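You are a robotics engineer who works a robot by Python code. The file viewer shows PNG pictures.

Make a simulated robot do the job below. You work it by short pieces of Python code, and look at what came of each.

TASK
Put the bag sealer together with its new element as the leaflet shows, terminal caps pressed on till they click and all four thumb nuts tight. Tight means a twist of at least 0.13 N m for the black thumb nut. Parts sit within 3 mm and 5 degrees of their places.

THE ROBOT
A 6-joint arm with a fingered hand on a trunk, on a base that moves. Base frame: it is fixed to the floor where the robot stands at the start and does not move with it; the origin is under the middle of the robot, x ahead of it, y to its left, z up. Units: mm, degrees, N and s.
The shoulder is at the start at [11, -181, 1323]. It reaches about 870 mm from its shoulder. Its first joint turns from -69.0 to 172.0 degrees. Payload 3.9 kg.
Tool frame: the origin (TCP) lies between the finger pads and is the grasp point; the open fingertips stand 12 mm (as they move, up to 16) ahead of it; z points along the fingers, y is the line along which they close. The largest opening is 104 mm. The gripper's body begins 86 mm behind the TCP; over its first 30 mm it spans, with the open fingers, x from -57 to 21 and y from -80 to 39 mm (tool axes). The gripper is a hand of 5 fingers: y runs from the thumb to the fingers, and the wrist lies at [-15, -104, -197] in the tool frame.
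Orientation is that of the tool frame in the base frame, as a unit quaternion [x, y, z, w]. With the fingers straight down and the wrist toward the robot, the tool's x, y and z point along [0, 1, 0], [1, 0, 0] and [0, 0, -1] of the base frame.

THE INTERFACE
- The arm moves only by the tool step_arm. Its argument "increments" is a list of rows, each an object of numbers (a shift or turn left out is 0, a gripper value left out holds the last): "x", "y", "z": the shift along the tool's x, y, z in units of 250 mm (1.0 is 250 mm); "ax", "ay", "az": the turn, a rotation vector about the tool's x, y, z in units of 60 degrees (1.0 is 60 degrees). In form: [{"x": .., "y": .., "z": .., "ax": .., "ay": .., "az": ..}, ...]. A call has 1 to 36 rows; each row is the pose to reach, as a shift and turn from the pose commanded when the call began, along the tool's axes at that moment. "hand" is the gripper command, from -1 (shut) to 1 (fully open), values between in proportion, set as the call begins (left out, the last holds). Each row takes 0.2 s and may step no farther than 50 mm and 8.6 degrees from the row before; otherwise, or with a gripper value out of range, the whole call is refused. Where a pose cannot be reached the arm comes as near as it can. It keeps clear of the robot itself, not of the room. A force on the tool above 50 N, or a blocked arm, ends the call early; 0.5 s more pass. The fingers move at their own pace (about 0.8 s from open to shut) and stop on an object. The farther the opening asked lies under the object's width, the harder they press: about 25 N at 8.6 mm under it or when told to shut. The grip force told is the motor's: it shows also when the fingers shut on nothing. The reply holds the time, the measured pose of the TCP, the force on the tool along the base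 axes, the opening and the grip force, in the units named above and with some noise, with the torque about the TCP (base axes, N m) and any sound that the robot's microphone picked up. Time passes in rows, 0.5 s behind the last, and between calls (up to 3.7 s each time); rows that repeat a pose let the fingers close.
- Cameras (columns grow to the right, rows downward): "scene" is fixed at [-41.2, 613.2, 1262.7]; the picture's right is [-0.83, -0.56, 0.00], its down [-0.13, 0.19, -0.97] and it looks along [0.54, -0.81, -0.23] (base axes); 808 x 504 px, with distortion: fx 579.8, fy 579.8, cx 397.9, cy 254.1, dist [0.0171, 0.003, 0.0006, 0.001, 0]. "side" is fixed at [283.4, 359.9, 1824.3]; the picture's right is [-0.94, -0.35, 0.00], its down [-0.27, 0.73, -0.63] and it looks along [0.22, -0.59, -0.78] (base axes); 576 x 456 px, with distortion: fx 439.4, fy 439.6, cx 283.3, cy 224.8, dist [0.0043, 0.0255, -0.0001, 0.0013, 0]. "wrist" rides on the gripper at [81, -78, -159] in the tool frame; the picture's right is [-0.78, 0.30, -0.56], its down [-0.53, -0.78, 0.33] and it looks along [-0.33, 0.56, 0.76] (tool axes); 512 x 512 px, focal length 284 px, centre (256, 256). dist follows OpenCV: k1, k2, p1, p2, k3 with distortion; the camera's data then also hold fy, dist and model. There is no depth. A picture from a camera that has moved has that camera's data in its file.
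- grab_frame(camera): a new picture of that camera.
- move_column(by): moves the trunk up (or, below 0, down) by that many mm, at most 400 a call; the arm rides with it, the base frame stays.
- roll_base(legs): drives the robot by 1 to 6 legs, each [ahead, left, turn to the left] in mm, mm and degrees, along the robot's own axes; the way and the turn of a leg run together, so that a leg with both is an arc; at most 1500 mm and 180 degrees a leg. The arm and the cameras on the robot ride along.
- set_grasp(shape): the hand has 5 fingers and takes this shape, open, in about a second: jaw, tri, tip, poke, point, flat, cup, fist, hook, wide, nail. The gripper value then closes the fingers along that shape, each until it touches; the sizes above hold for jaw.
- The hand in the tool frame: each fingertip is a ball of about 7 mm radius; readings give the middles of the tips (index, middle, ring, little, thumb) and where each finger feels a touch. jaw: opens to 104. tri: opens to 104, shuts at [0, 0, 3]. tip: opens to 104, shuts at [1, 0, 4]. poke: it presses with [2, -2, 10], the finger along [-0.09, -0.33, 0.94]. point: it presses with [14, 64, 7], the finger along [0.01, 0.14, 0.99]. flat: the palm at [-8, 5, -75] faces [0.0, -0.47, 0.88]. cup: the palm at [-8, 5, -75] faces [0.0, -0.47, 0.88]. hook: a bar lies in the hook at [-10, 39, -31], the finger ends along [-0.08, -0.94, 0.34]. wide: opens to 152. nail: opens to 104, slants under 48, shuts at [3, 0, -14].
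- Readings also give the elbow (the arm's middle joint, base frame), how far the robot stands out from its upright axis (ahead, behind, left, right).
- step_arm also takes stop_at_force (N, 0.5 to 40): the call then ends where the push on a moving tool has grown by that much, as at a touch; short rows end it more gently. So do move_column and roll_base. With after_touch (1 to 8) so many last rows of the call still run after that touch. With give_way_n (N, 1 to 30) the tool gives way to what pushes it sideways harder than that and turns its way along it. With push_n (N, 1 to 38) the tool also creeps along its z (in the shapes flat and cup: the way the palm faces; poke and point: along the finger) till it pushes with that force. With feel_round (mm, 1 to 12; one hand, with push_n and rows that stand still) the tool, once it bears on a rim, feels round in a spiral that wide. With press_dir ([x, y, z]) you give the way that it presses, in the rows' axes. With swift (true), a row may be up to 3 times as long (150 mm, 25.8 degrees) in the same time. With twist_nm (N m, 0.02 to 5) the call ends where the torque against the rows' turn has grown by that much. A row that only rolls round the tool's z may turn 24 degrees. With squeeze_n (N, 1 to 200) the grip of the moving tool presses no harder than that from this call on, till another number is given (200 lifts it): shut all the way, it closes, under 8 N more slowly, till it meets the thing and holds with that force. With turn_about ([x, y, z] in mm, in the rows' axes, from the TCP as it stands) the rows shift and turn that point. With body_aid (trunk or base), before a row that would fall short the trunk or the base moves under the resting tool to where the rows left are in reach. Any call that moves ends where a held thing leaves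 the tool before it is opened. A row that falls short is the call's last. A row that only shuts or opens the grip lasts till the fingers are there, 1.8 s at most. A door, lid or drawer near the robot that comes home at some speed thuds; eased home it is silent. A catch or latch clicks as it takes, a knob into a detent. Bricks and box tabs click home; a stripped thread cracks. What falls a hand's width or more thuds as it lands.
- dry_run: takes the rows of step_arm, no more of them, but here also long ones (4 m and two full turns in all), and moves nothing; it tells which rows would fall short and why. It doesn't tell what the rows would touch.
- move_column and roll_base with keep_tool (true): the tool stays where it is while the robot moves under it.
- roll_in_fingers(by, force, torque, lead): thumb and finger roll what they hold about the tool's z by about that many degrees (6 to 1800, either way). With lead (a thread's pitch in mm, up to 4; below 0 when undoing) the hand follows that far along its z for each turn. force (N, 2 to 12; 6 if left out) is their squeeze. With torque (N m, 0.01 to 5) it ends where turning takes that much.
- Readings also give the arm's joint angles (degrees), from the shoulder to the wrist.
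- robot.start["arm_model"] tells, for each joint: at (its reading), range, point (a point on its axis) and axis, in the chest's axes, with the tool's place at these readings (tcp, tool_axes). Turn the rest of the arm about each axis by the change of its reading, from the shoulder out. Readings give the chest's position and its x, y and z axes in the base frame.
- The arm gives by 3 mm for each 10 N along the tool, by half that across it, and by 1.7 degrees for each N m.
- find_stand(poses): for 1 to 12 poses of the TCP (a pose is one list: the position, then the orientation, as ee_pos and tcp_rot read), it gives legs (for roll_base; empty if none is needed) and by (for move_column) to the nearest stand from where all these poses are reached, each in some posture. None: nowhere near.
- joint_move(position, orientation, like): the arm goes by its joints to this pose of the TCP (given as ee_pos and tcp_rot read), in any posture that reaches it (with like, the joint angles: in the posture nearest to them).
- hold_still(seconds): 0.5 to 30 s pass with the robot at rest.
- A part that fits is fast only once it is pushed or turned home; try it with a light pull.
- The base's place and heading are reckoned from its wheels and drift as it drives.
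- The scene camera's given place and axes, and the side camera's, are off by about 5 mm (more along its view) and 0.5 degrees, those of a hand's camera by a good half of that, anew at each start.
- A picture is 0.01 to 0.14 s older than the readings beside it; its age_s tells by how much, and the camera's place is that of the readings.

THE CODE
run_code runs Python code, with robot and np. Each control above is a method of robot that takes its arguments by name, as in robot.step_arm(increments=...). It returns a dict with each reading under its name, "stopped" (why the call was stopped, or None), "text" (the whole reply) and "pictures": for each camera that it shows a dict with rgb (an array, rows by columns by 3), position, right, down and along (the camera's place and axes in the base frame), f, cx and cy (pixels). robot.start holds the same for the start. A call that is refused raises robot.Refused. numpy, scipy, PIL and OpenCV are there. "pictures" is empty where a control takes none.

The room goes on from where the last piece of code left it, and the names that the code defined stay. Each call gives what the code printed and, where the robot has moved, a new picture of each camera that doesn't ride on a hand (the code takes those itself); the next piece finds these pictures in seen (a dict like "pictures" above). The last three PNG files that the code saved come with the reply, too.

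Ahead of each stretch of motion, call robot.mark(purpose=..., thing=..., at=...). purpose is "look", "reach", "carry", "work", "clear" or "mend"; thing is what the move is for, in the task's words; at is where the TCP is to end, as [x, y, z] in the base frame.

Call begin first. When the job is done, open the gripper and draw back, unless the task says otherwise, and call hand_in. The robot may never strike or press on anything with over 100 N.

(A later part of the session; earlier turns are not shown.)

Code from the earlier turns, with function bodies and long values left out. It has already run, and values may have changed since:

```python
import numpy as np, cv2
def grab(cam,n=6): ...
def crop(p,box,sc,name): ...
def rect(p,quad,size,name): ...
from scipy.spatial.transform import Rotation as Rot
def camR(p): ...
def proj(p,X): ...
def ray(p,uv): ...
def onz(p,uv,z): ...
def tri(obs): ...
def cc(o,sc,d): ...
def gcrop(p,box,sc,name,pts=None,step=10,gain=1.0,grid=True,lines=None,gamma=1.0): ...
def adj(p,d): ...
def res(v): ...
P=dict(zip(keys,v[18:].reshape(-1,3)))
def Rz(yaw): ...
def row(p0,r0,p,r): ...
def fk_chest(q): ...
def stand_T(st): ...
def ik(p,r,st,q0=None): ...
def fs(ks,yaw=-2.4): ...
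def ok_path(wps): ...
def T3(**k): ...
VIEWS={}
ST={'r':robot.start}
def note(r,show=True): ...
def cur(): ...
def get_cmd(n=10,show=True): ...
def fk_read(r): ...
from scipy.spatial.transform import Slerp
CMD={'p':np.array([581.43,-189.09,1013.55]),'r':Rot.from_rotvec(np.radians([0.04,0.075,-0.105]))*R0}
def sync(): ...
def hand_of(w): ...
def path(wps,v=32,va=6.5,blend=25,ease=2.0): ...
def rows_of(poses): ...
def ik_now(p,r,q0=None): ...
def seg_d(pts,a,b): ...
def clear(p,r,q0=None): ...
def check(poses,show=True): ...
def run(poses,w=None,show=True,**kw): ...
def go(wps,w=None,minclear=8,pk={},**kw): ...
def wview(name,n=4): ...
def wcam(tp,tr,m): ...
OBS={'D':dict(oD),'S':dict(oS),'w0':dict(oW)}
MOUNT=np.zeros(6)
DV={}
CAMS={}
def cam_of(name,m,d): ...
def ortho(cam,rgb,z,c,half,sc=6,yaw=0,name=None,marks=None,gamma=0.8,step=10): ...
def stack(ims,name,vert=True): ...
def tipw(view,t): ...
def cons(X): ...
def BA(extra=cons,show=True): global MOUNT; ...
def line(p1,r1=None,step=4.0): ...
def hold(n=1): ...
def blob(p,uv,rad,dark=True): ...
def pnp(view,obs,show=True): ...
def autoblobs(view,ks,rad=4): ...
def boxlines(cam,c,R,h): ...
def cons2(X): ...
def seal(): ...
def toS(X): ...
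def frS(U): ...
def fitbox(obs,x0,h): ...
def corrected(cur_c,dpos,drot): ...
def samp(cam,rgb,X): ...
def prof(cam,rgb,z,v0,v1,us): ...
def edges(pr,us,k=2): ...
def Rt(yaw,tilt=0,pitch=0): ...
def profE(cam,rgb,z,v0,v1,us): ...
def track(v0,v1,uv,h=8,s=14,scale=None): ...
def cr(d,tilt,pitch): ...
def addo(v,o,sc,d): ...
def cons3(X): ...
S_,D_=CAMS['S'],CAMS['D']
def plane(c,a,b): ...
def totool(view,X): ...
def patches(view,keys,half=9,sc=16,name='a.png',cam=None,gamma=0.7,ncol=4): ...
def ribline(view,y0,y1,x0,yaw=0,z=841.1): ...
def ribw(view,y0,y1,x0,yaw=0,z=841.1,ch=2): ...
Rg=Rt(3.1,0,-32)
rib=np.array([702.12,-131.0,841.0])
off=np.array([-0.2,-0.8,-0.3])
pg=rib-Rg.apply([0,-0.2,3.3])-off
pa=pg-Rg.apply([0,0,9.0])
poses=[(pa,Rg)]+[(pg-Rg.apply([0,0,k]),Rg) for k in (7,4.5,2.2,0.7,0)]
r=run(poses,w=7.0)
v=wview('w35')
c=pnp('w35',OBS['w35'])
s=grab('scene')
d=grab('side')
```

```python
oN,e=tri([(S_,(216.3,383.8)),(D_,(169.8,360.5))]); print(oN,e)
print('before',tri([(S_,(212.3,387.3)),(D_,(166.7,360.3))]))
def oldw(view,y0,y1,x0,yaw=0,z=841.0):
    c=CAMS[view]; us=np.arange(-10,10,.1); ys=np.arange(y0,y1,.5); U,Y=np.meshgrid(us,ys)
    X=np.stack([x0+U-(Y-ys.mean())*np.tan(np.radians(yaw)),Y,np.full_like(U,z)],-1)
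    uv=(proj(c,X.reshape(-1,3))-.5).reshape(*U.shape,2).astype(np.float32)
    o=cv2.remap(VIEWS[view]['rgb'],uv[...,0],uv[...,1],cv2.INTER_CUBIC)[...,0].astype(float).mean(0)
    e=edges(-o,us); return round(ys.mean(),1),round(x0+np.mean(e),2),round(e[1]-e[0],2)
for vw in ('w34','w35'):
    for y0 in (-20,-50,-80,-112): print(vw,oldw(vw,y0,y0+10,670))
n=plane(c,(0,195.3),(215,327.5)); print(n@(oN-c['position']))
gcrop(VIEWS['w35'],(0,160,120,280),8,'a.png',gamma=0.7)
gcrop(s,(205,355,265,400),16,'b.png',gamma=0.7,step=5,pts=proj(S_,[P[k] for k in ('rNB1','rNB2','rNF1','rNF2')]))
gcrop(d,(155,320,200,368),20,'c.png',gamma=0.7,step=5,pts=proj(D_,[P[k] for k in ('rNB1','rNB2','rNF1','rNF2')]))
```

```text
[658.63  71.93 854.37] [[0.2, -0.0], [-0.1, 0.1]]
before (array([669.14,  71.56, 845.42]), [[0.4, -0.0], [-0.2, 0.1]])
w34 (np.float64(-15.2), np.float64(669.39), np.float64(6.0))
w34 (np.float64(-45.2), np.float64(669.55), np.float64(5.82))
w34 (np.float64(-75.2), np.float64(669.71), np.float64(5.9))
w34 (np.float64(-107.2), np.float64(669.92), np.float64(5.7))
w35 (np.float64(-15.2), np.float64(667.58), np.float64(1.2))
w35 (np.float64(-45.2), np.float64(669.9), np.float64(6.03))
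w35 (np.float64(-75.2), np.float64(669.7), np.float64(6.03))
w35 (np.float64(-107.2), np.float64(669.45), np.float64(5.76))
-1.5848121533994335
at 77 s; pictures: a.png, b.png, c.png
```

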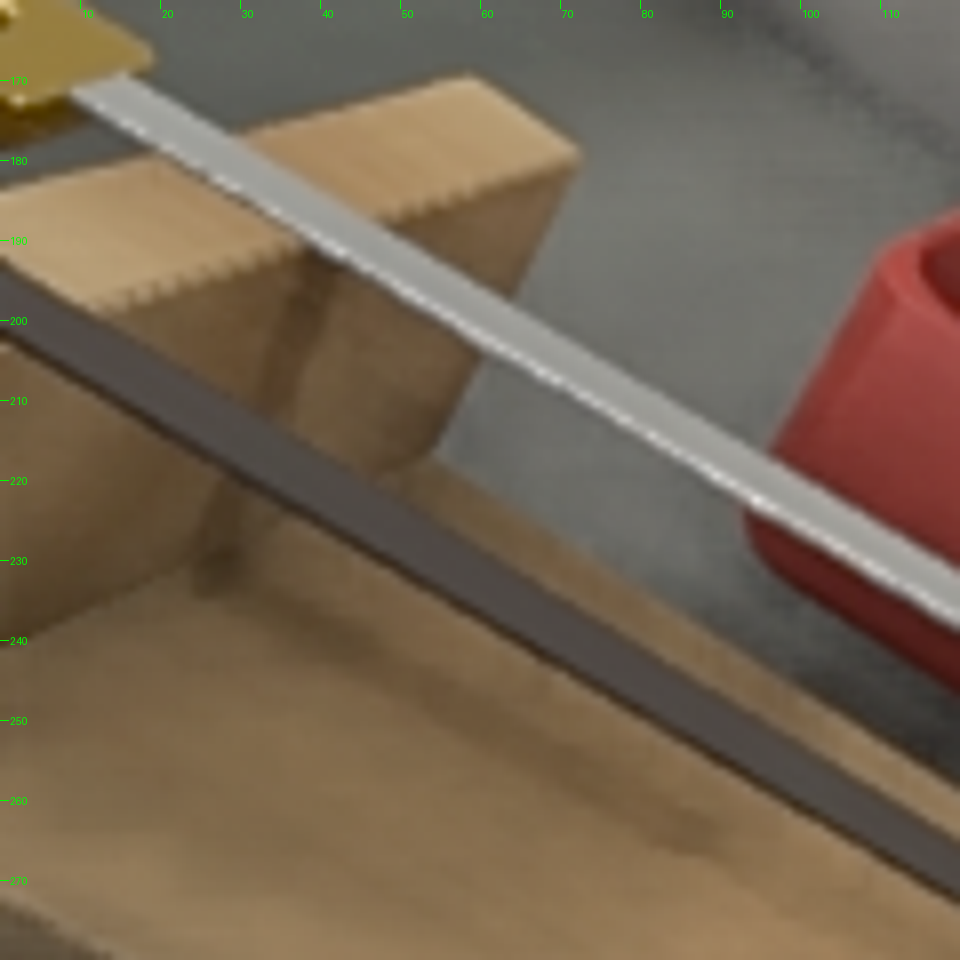

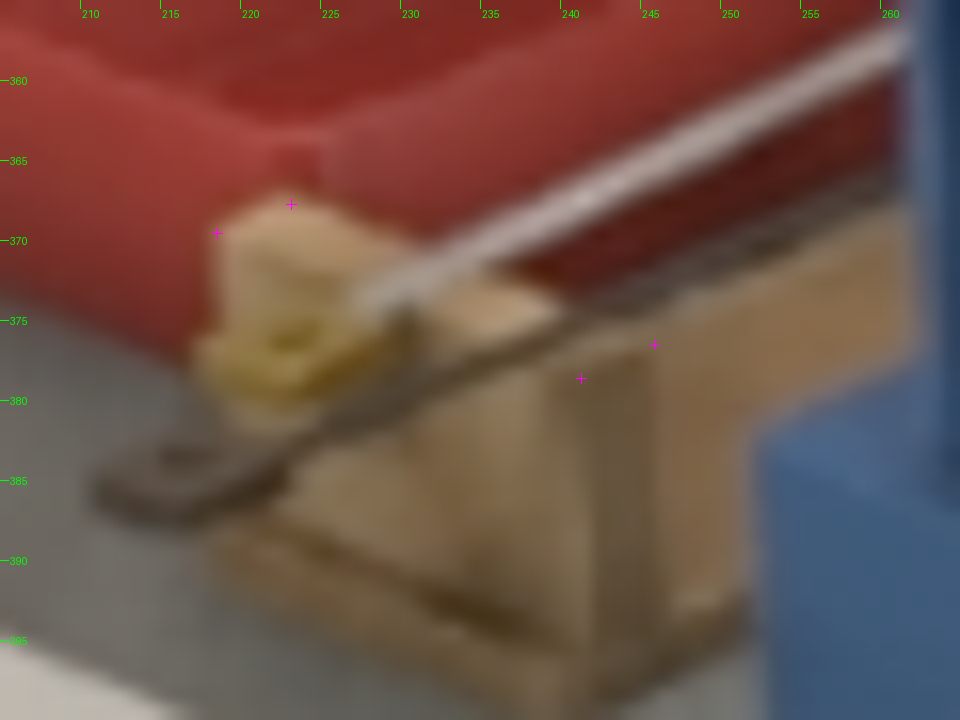

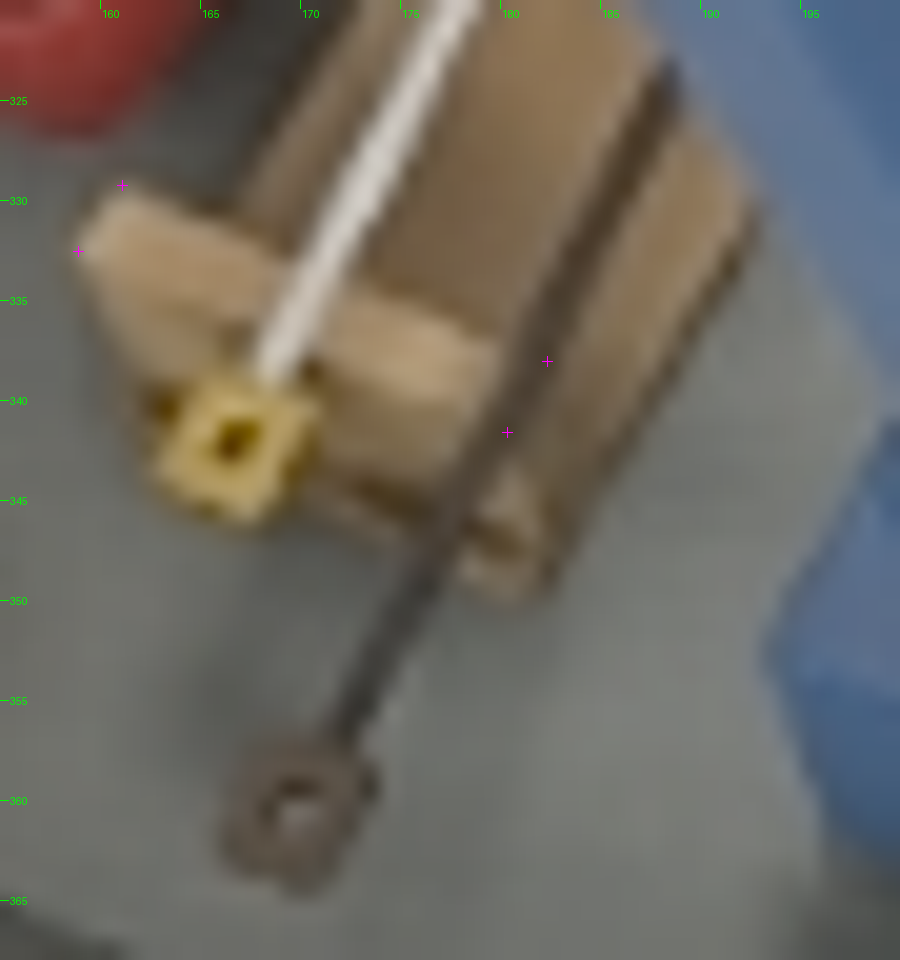

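```python
robot.mark(purpose='mend',thing='old element',at=(CMD['p']+[-2.0,0,0]).round(1).tolist())
r=run(line(CMD['p']+[-2.0,0,0.0],step=0.7)); print(r['fingertips'])
v=wview('w36')
gcrop(v,(0,100,330,420),3.2,'a.png',step=20,gamma=0.7)
s=grab('scene'); d=grab('side')
stack([gcrop(s,(200,355,260,400),12,'b.png',gamma=0.7,step=5),gcrop(d,(155,320,200,368),12,'c.png',gamma=0.7,step=5)],'c.png',vert=False)
```

```text
t 77.6 pos [698.1, -131.6, 844.6] F [-0.4, 1.0, 0.3] T [0.01, 0.02, 0.03] w 6.8 g 0.0 stop None
    touch: [-, -, -, -, [1.2, -25.5, -9.5]]
    joints allow a turn about the tool's z of: [120.0, -60.0]
[[8.5, 9.5, 4.0], [-7.8, 10.1, 3.6], [-24.5, -7.1, -56.0], [-37.6, -8.6, -61.5], [0.0, -11.8, 3.3]]
at 78 s; pictures: scene, side, a.png, b.png, c.png
```

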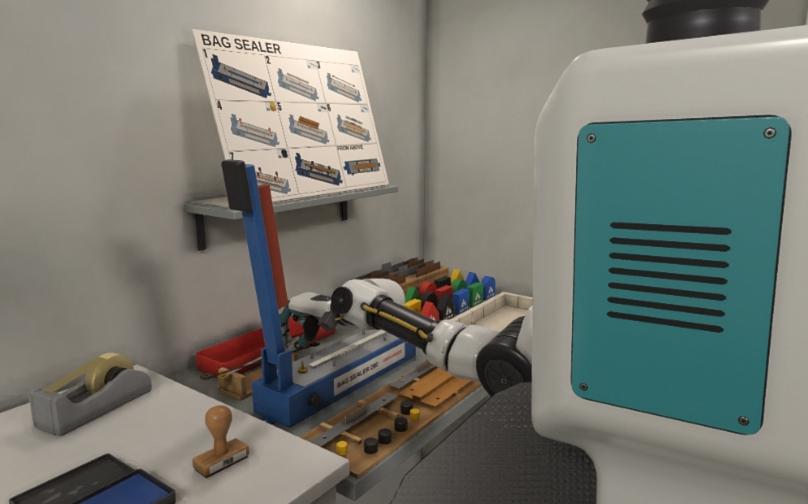

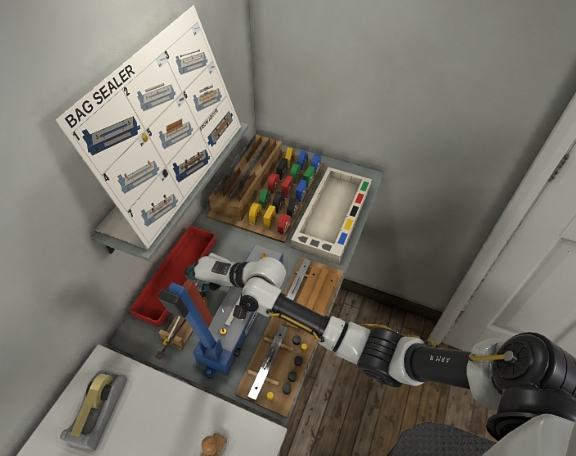

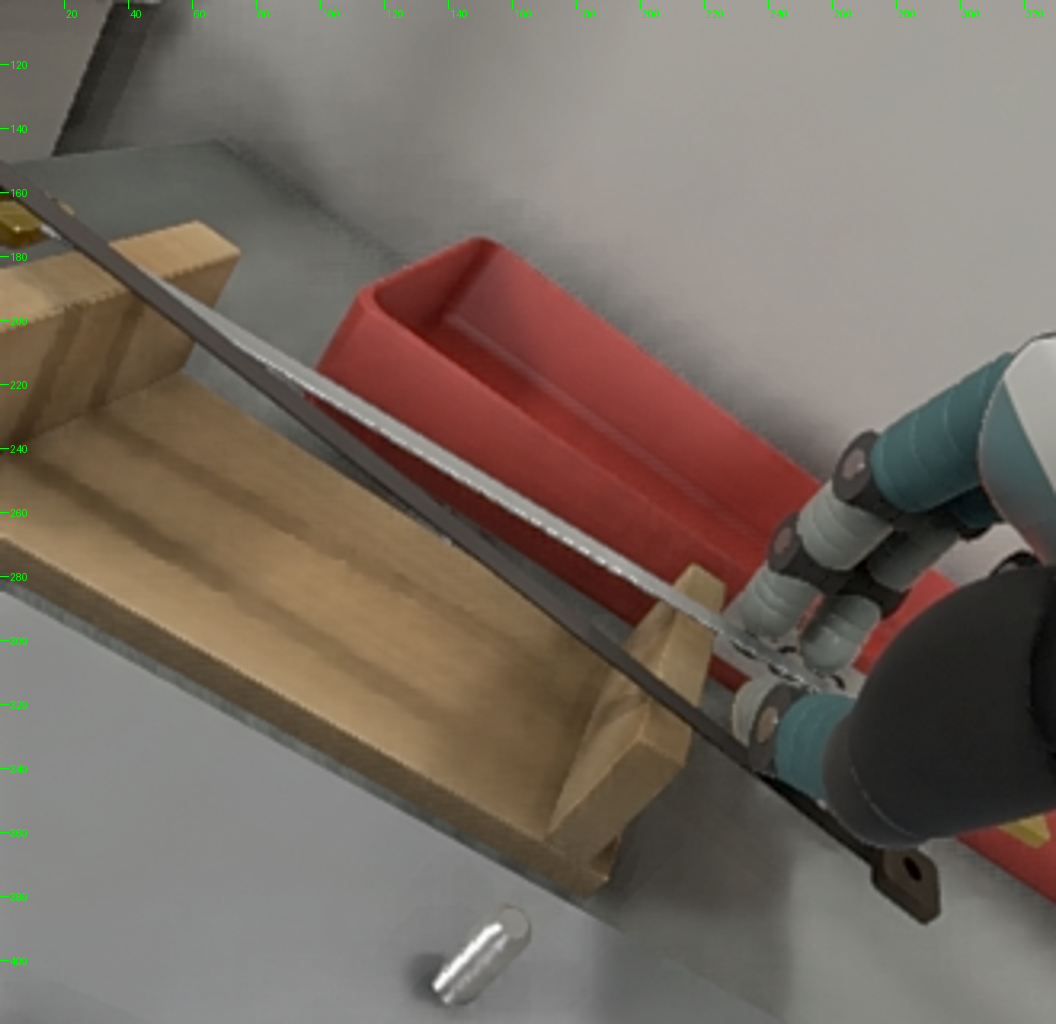

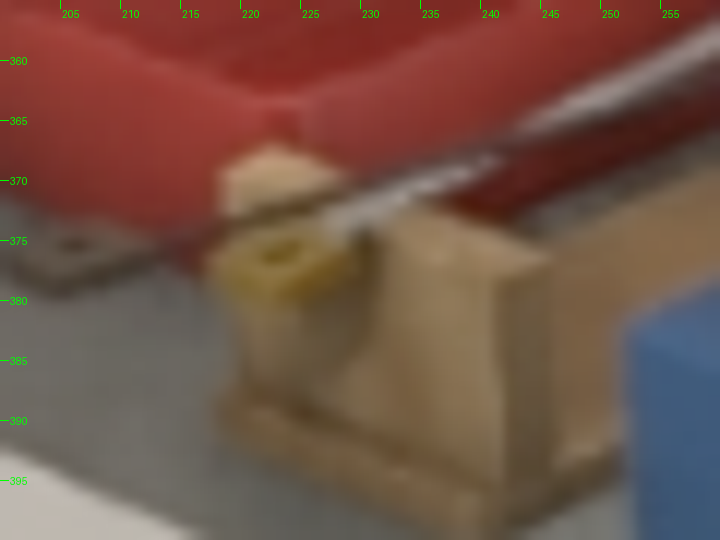

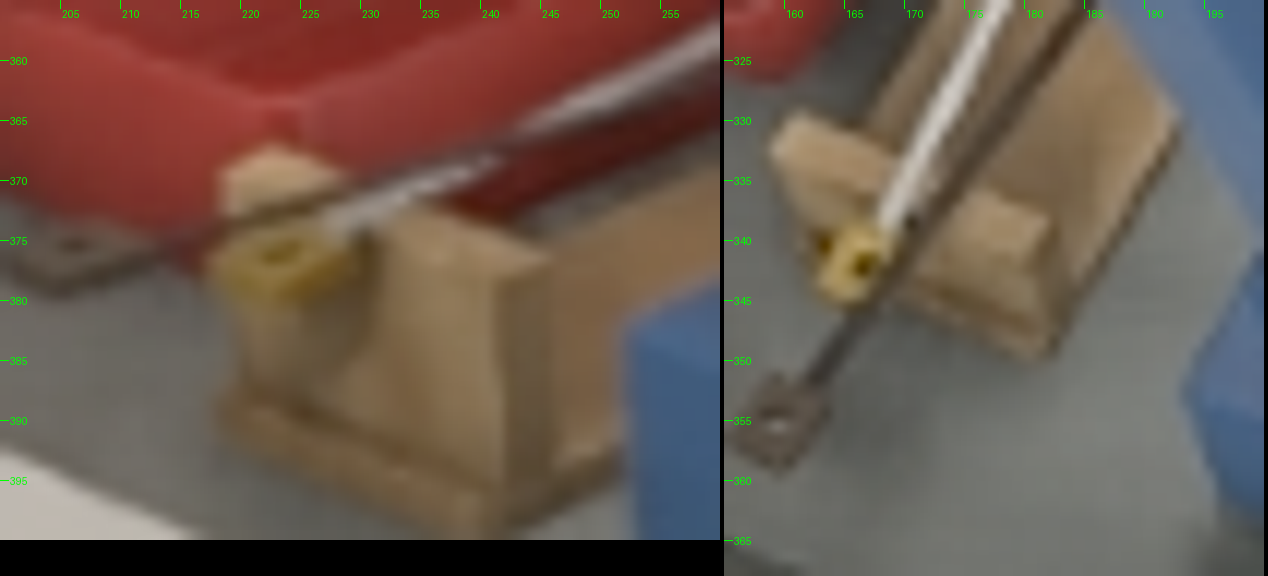

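```python
oN,e=tri([(S_,(206.0,375.4)),(D_,(159.5,355.3))]); print(oN,e)
org=patches('w36',['rNB1','rNB2','rFB1','rFB2','rFF1','rFF2','sNB','oFh'])
```

```text
[683.64  71.36 861.86] [[0.0, -0.0], [-0.0, 0.0]]
at 78 s; pictures: a.png
```

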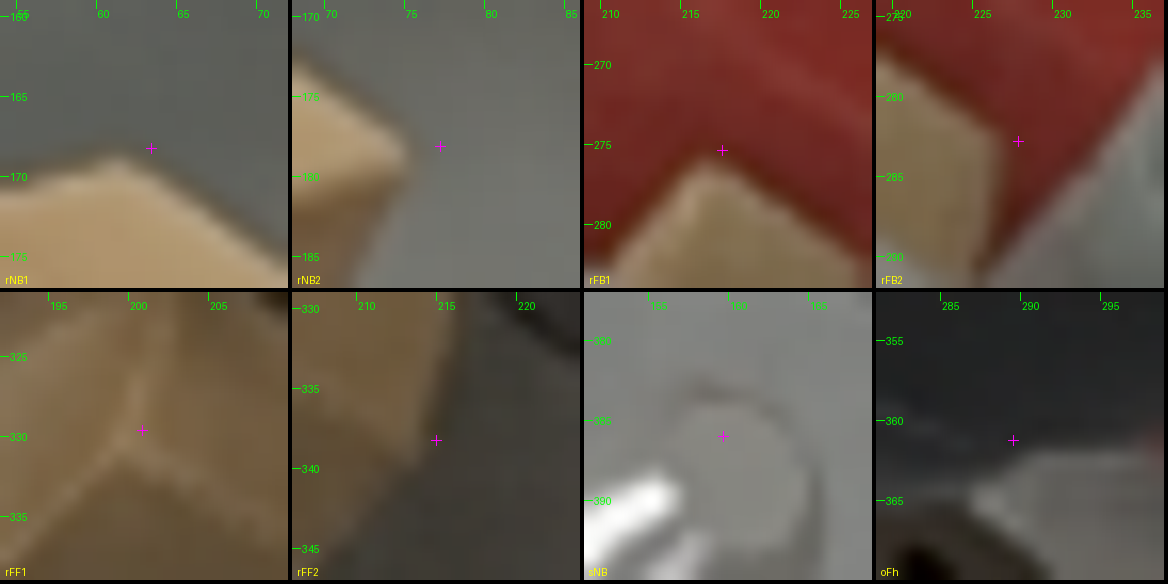

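```python
OBS['w36']=dict(rNB1=np.array([61.5,168.5]),rNB2=np.array([75.5,178.5]),rFB1=np.array([216.5,275.5]),rFB2=np.array([226.9,282.7]),rFF1=np.array([199.6,330.7]),rFF2=np.array([213.9,339.4]),sNB=np.array([160.0,388.5]))
c=pnp('w36',OBS['w36'])
print('ribbon in tool',totool('w36',[702.0,-131,841.0]).round(2))
Rg=Rt(3.1,0,-29)
ct=np.array([1,-24.9,-9.55]); cw=CMD['p']+CMD['r'].apply(ct)
pA=cw+[0.2,0,2.9]-Rg.apply(ct)
rib=np.array([702.0,-131.0,841.0]); off=np.array([-0.2,-0.8,0.4])
pg=rib-Rg.apply([0,-0.8,3.2])-off
print(CMD['p'],pA,pg,'contact at goal',pg+Rg.apply(ct)-cw,'ribbon in tool at A',Rg.inv().apply(rib-pA-DV['w36'][:3]))
```

```text
w36 [-0.06 -0.33  0.73 -0.13 -0.   -0.41] {'rNB1': [-0.0, 0.1], 'rNB2': [-0.0, -0.1], 'rFB1': [0.1, 0.3], 'rFB2': [-0.0, 0.5], 'rFF1': [0.5, -0.2], 'rFF2': [0.3, -0.4], 'sNB': [-0.3, 0.0]}
ribbon in tool [-0.53  0.71  5.09]
[ 698.74 -130.29  844.2 ] [ 699.17 -130.27  845.73] [ 701.35 -130.25  843.79] contact at goal [2.38 0.03 0.96] ribbon in tool at A [-0.55 -0.14  6.16]
at 78 s; pictures: none, as the robot has not moved
```

```python
Rg=Rt(3.1,0,-27.5)
pA=cw+[0.2,0,3.1]-Rg.apply(ct)
off=np.array([-0.1,-0.6,0.5])
pg=rib-Rg.apply([0,-1.3,3.3])-off
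print(CMD['p'],pA,pg,'contact at goal',pg+Rg.apply(ct)-cw)
robot.mark(purpose='mend',thing='new element',at=pg.round(1).tolist())
sl=Slerp([0,1],Rot.concatenate([CMD['r'],Rg])); p0=CMD['p'].copy()
poses=[(cw+np.array([0.2,0,3.1])*t-sl(t).apply(ct),sl(t)) for t in (0.33,0.66,1.0)]+[(pA+(pg-pA)*t,Rg) for t in (0.15,0.6,1.0)]
r=run(poses); print(r['fingertips'])
v=wview('w37')
gcrop(v,(0,100,330,420),3.2,'b.png',step=20,gamma=0.7)
org=patches('w37',['rNB1','rNB2','rFB1','rFB2','rFF1','rFF2','sNB','oFh'])
s=grab('scene'); d=grab('side')
stack([gcrop(s,(200,355,260,400),12,'tmp.jpg',gamma=0.7,step=5),gcrop(d,(155,320,200,368),12,'tmp.jpg',gamma=0.7,step=5)],'c.png',vert=False)
```

```text
[ 698.74 -130.29  844.2 ] [ 699.26 -130.27  845.23] [ 701.73 -130.42  844.03] contact at goal [ 2.67 -0.15  1.89]
t 79.3 pos [703.1, -129.6, 843.4] F [0.5, -0.3, 0.0] T [-0.04, 0.02, -0.04] w 7.0 g 0.2 stop None
    joints allow a turn about the tool's z of: [110.0, -50.0]
[[8.5, 9.5, 4.0], [-8.4, 11.4, 3.8], [-24.5, -7.1, -56.0], [-37.6, -8.6, -61.5], [0.0, -11.8, 3.3]]
at 79 s; pictures: scene, side, b.png, a.png, c.png
```

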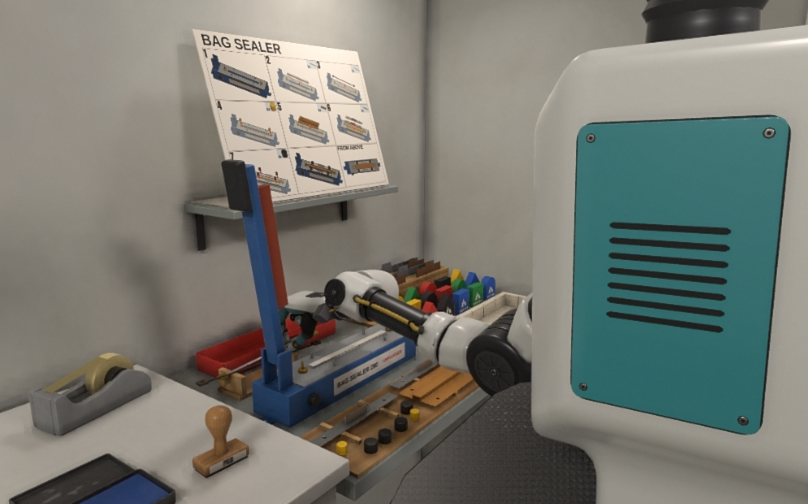

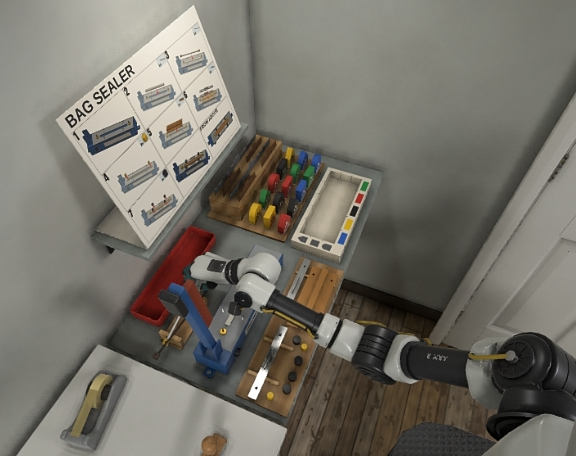

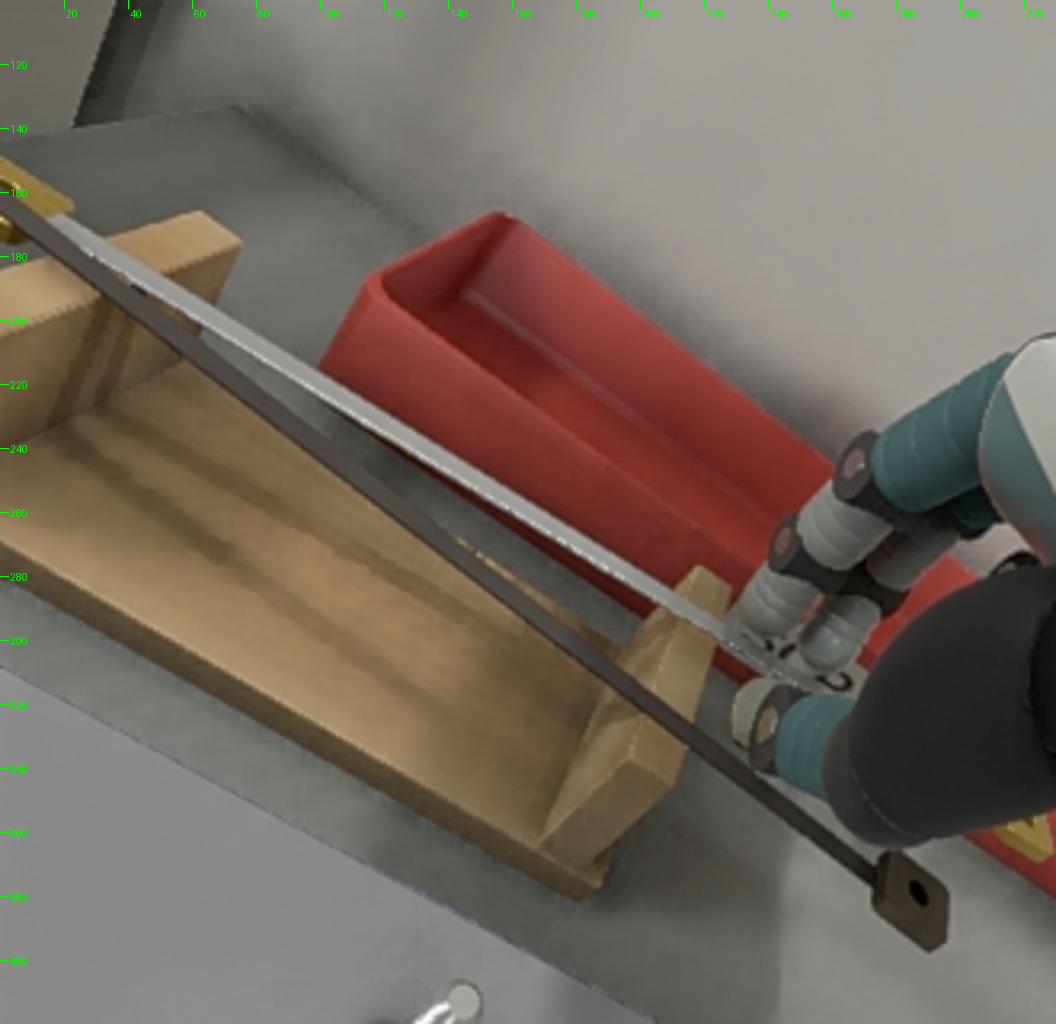

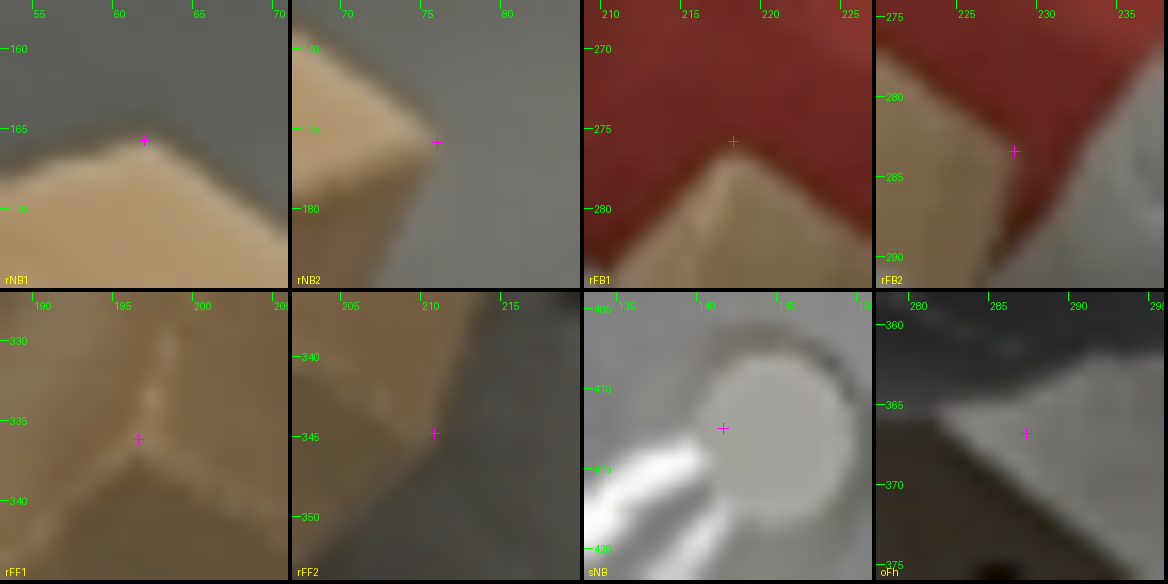

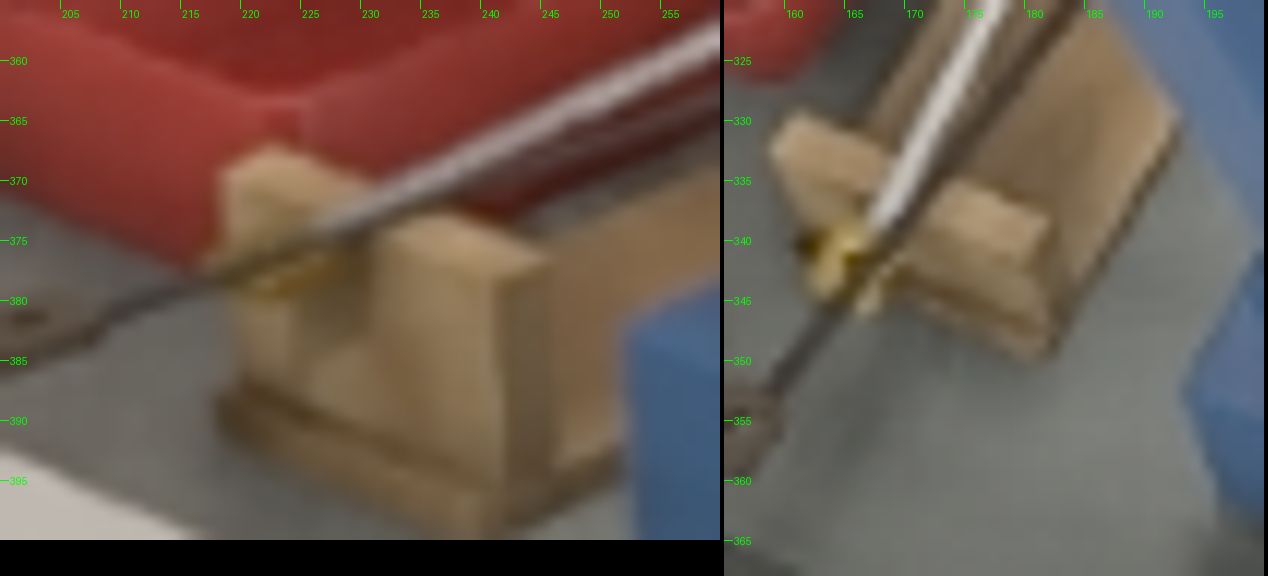

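```python
OBS['w37']=dict(rNB1=np.array([62.2,165.6]),rNB2=np.array([76.2,175.8]),rFB1=np.array([218.3,276.1]),rFB2=np.array([228.7,283.5]),rFF1=np.array([196.9,336.5]),rFF2=np.array([210.7,345.0]),sNB=np.array([144.7,413.0]))
c=pnp('w37',OBS['w37'])
for y0 in (-40,-70,-95): print(ribw('w37',y0,y0+16,698.64+(-70.2-y0-8)*.0549,3.1)[:5])
print('ribbon in tool',totool('w37',[702.0,-131,841.0]).round(2))
gcrop(s,(190,360,250,395),17,'b.png',gamma=0.7,step=5)
gcrop(d,(148,322,188,364),22,'c.png',gamma=0.7,step=5)
gcrop(VIEWS['w37'],(0,140,80,210),13,'a.png',gamma=0.7)
```

```text
w37 [-0.38  0.24  0.37 -0.27 -0.07 -0.25] {'rNB1': [-0.1, 0.0], 'rNB2': [0.1, 0.1], 'rFB1': [0.0, -0.1], 'rFB2': [-0.1, 0.1], 'rFF1': [0.3, -0.1], 'rFF2': [0.7, 0.0], 'sNB': [-0.4, -0.0]}
('w37', np.float64(-32.2), np.float64(697.56), np.float64(6.12), np.float64(1.31))
('w37', np.float64(-62.2), np.float64(698.8), np.float64(6.06), np.float64(1.31))
('w37', np.float64(-87.2), np.float64(699.83), np.float64(6.07), np.float64(1.31))
ribbon in tool [-0.84 -1.04  3.3 ]
at 79 s; pictures: b.png, c.png, a.png
```

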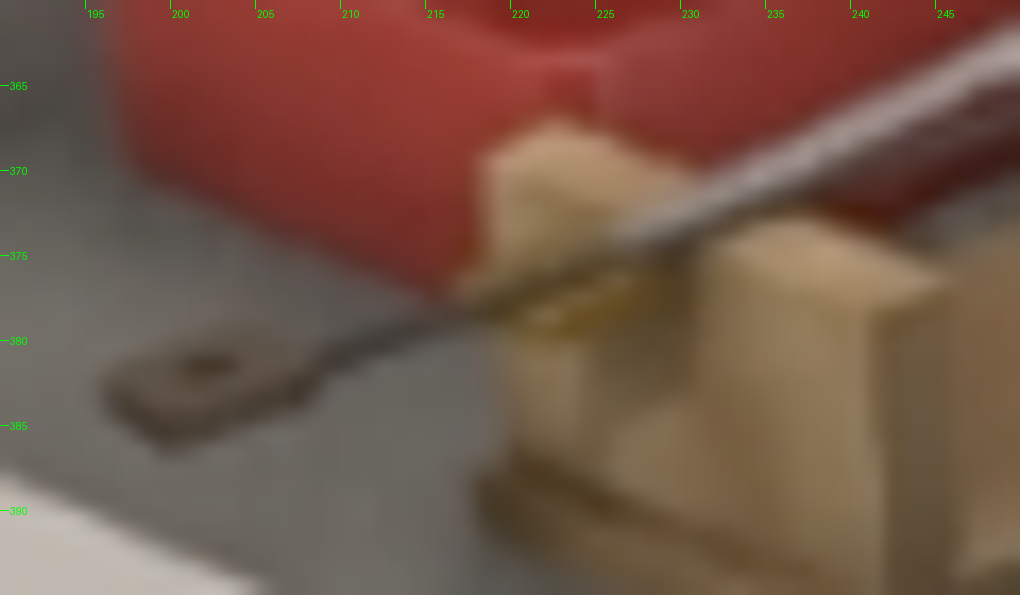

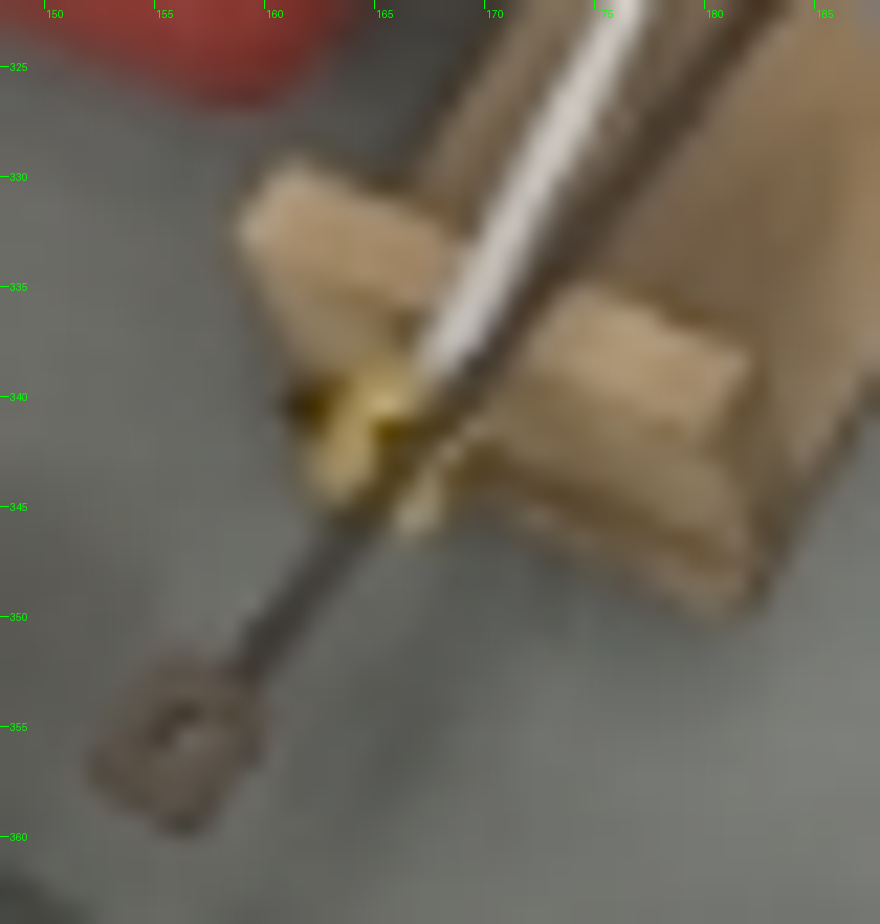

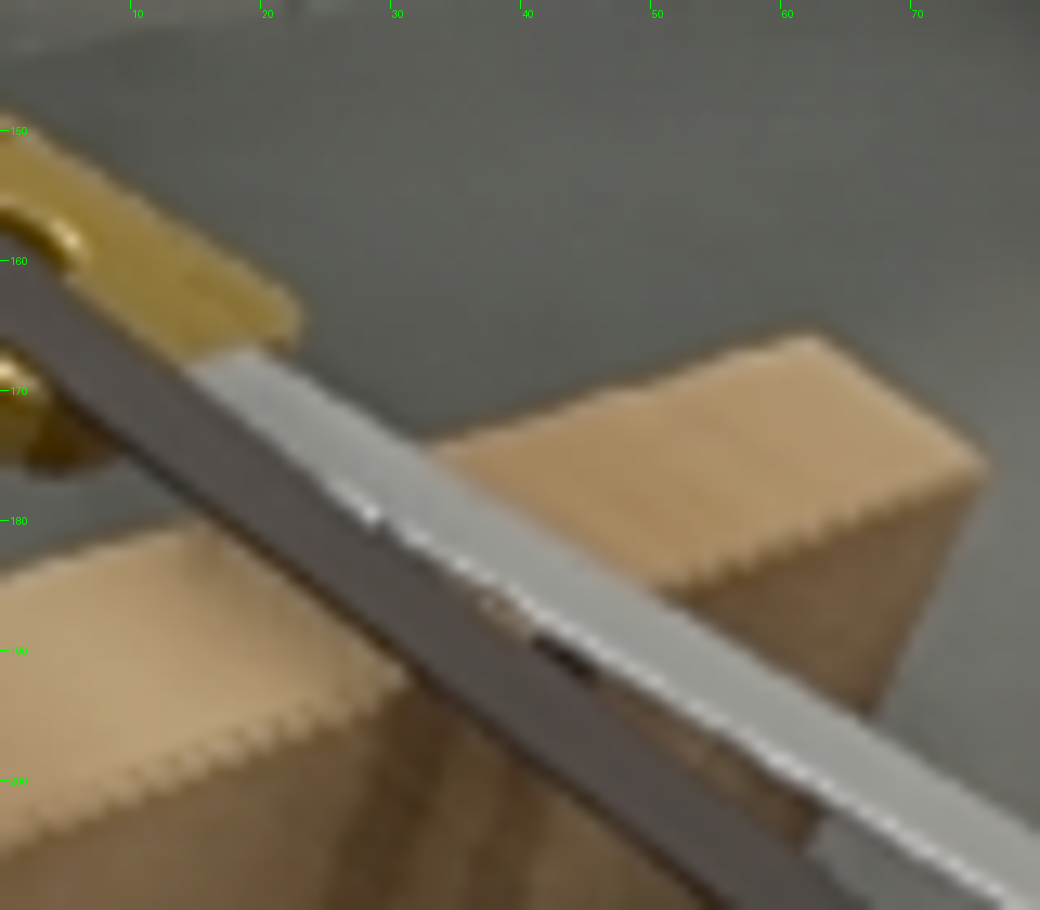

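```python
oN,e=tri([(S_,(202.3,381.4)),(D_,(156.1,355.2))]); print(oN,e)
h=blob(VIEWS['w37'],(287,378.7),3.5); oF=onz(c,h,843.3); print(h,oF,np.linalg.norm(oF-oN))
for y in (-112,13,30): print(y,(oF+(oN-oF)*(y-oF[1])/(oN[1]-oF[1])).round(1))
th=np.array([0.2,-11.7,3.3])
pk=np.array([oF[0]-1.2,oF[1]+0.5,847.8])-Rg.apply(th)-np.array([-0.2,-0.4,0.3]); print(pk)
PINCH=(CMD['p'].copy(),CMD['r'])
up=pk+[0,0,9]
wps=[(CMD['p']-Rg.apply([0,0,11]),Rg),(np.array([CMD['p'][0]-9,CMD['p'][1]-8,up[2]]),Rg),(up,Rg),(pk,Rg)]
ps=path(wps,v=8,blend=3); check(ps)
for p,r in ps: print((p+r.apply(th)).round(1))
```

```text
[697.14  69.37 847.1 ] [[-0.1, 0.0], [0.0, -0.0]]
[287.06 378.97] [ 662.46 -165.43  843.3 ] 237.38263268280045
-112 [ 670.4 -112.   844.2]
13 [688.8  13.  846.2]
30 [691.3  30.  846.5]
[ 670.32 -164.25  855.83]
11 rows {'lever': ('cam', 39), 'shelf': ('hand', 119)} q [ 30.  20.   0.  75.  31. -39. -13.] elbow [191. -91. 957.] every row is in reach
[ 691.5 -130.8  838.3]
[ 688.9 -131.   843.5]
[ 686.3 -133.9  849.6]
[ 684.1 -138.1  855.4]
[ 679.6 -143.6  856.5]
[ 674.7 -149.3  856.5]
[ 669.7 -155.   856.5]
[ 664.7 -160.8  856.5]
[ 661.5 -164.5  853.9]
[ 661.5 -164.5  849.2]
[ 661.5 -164.5  847.5]
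at 79 s; pictures: scene, side
```

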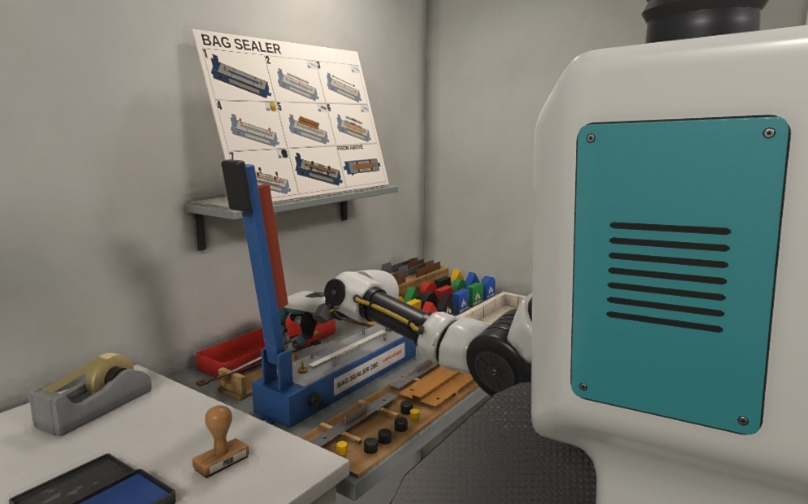

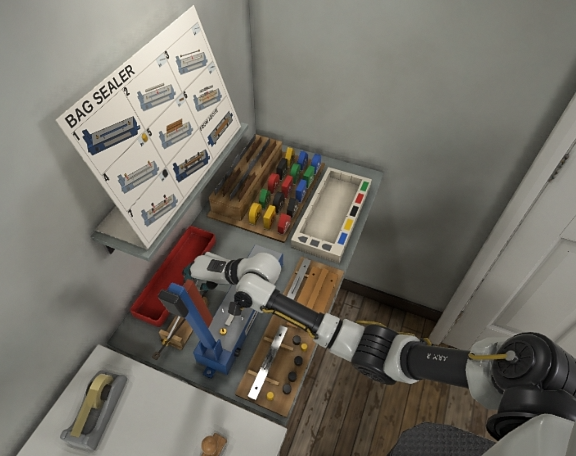

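```python
robot.mark(purpose='mend',thing='old element',at=pk.round(1).tolist())
r=run(ps)
v=wview('w38')
gcrop(v,(0,0,400,420),2.5,'a.png',step=20,gamma=0.7)
s=grab('scene'); d=grab('side')
stack([gcrop(s,(190,355,250,400),12,'tmp.jpg',gamma=0.7,step=5),gcrop(d,(148,320,193,368),12,'tmp.jpg',gamma=0.7,step=5)],'c.png',vert=False)
```

```text
t 81.8 pos [669.8, -164.9, 856.0] F [-0.4, 0.4, 0.3] T [0.0, 0.02, -0.02] w 7.0 g 0.0 stop None
    joints allow a turn about the tool's z of: [130.0, -60.0]
at 82 s; pictures: scene, side, a.png, c.png
```

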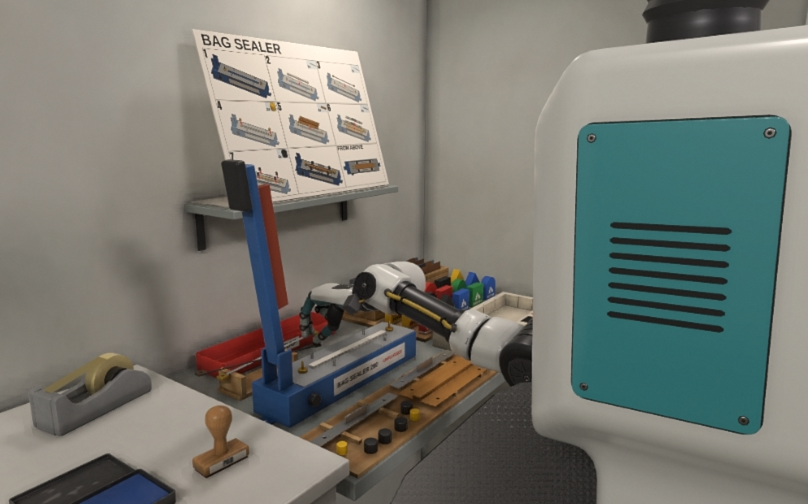

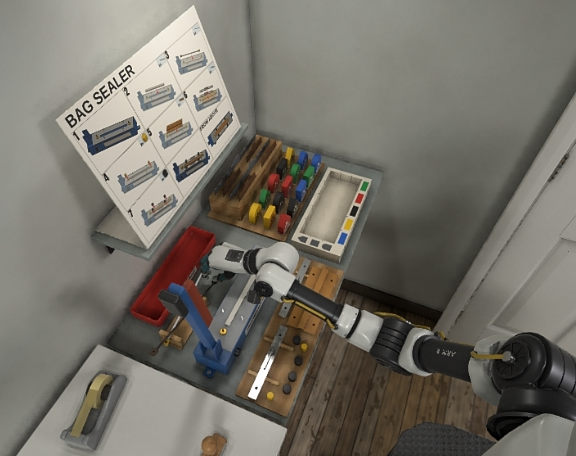

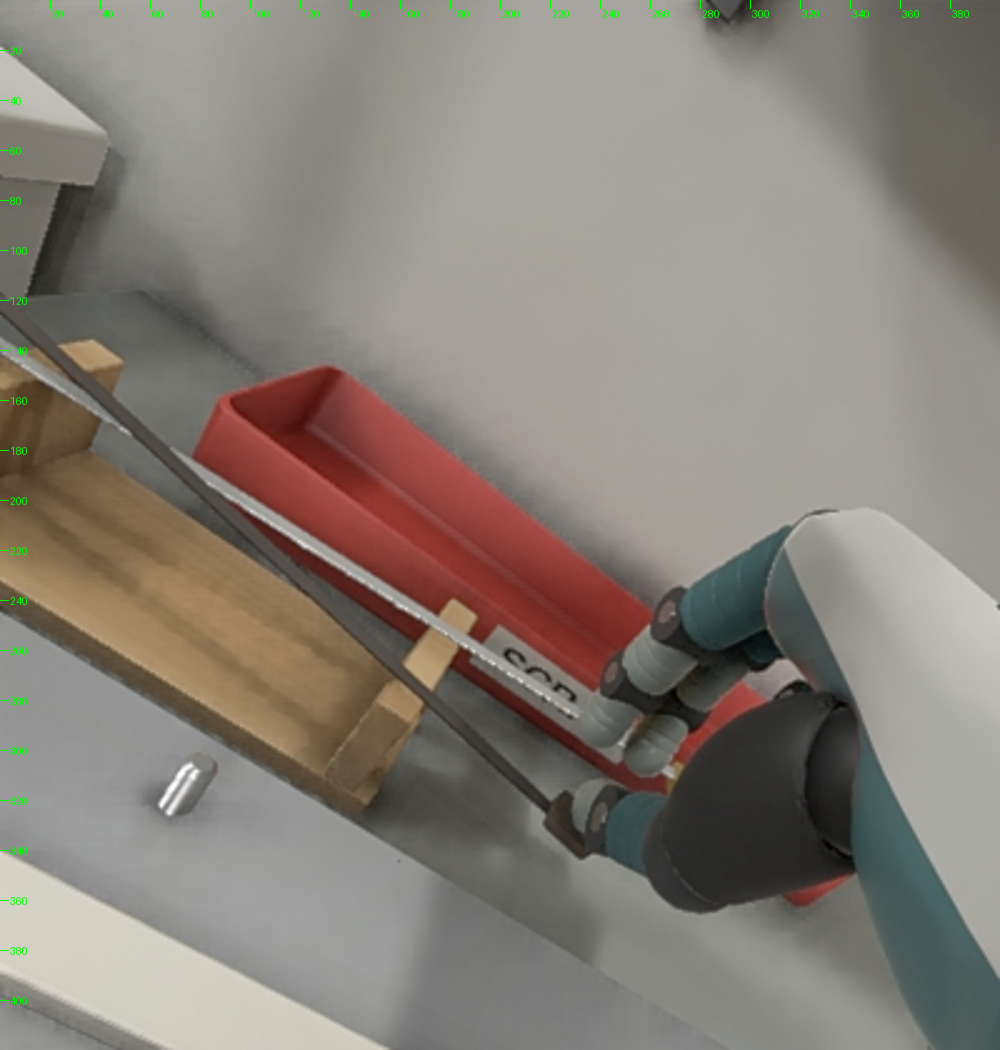

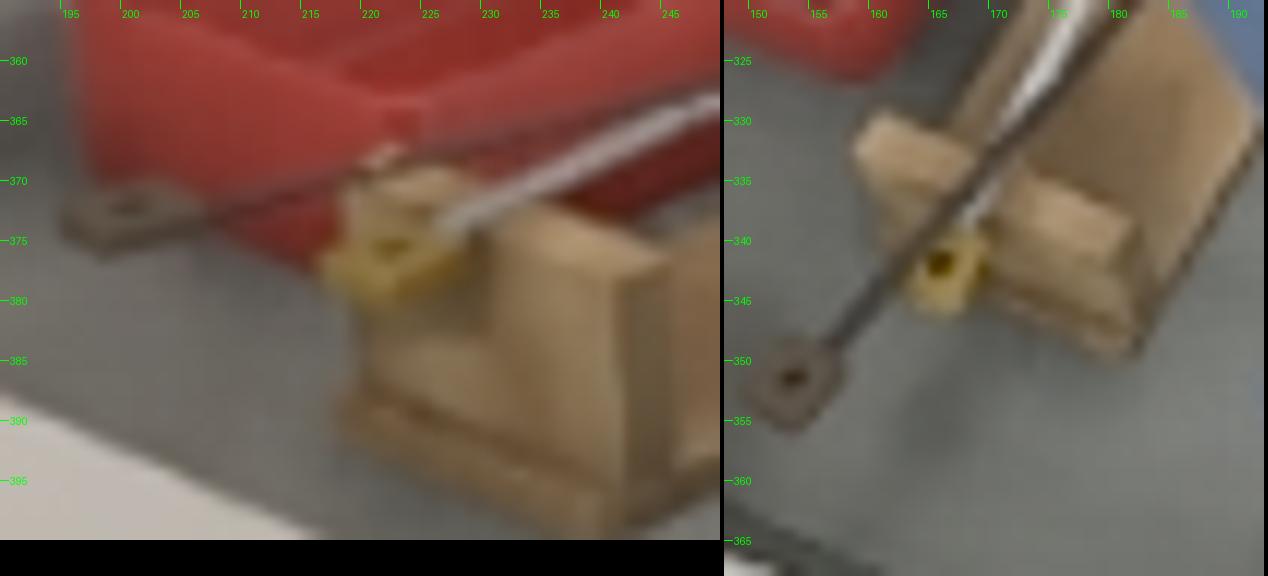

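```python
print(tri([(S_,(200.5,372.4)),(D_,(153.8,351.4))]))
robot.mark(purpose='mend',thing='old element',at=(CMD['p']+[6,0,0]).round(1).tolist())
r=run(line(CMD['p']+[6.0,0,0.0],step=1.5))
v=wview('w39')
gcrop(v,(0,0,400,420),2.5,'a.png',step=20,gamma=0.7)
s=grab('scene'); d=grab('side')
stack([gcrop(s,(190,355,250,400),12,'tmp.jpg',gamma=0.7,step=5),gcrop(d,(148,320,193,368),12,'tmp.jpg',gamma=0.7,step=5)],'c.png',vert=False)
```

```text
(array([701.1 ,  67.87, 861.23]), [[0.3, -0.0], [-0.2, 0.1]])
t 83.0 pos [675.6, -163.6, 855.4] F [0.0, 0.2, 1.0] T [0.01, 0.01, 0.0] w 7.0 g 0.1 stop None
    touch: [-, -, -, -, [0.8, -14.1, 11.4]]
    joints allow a turn about the tool's z of: [130.0, -60.0]
at 83 s; pictures: scene, side, a.png, c.png
```

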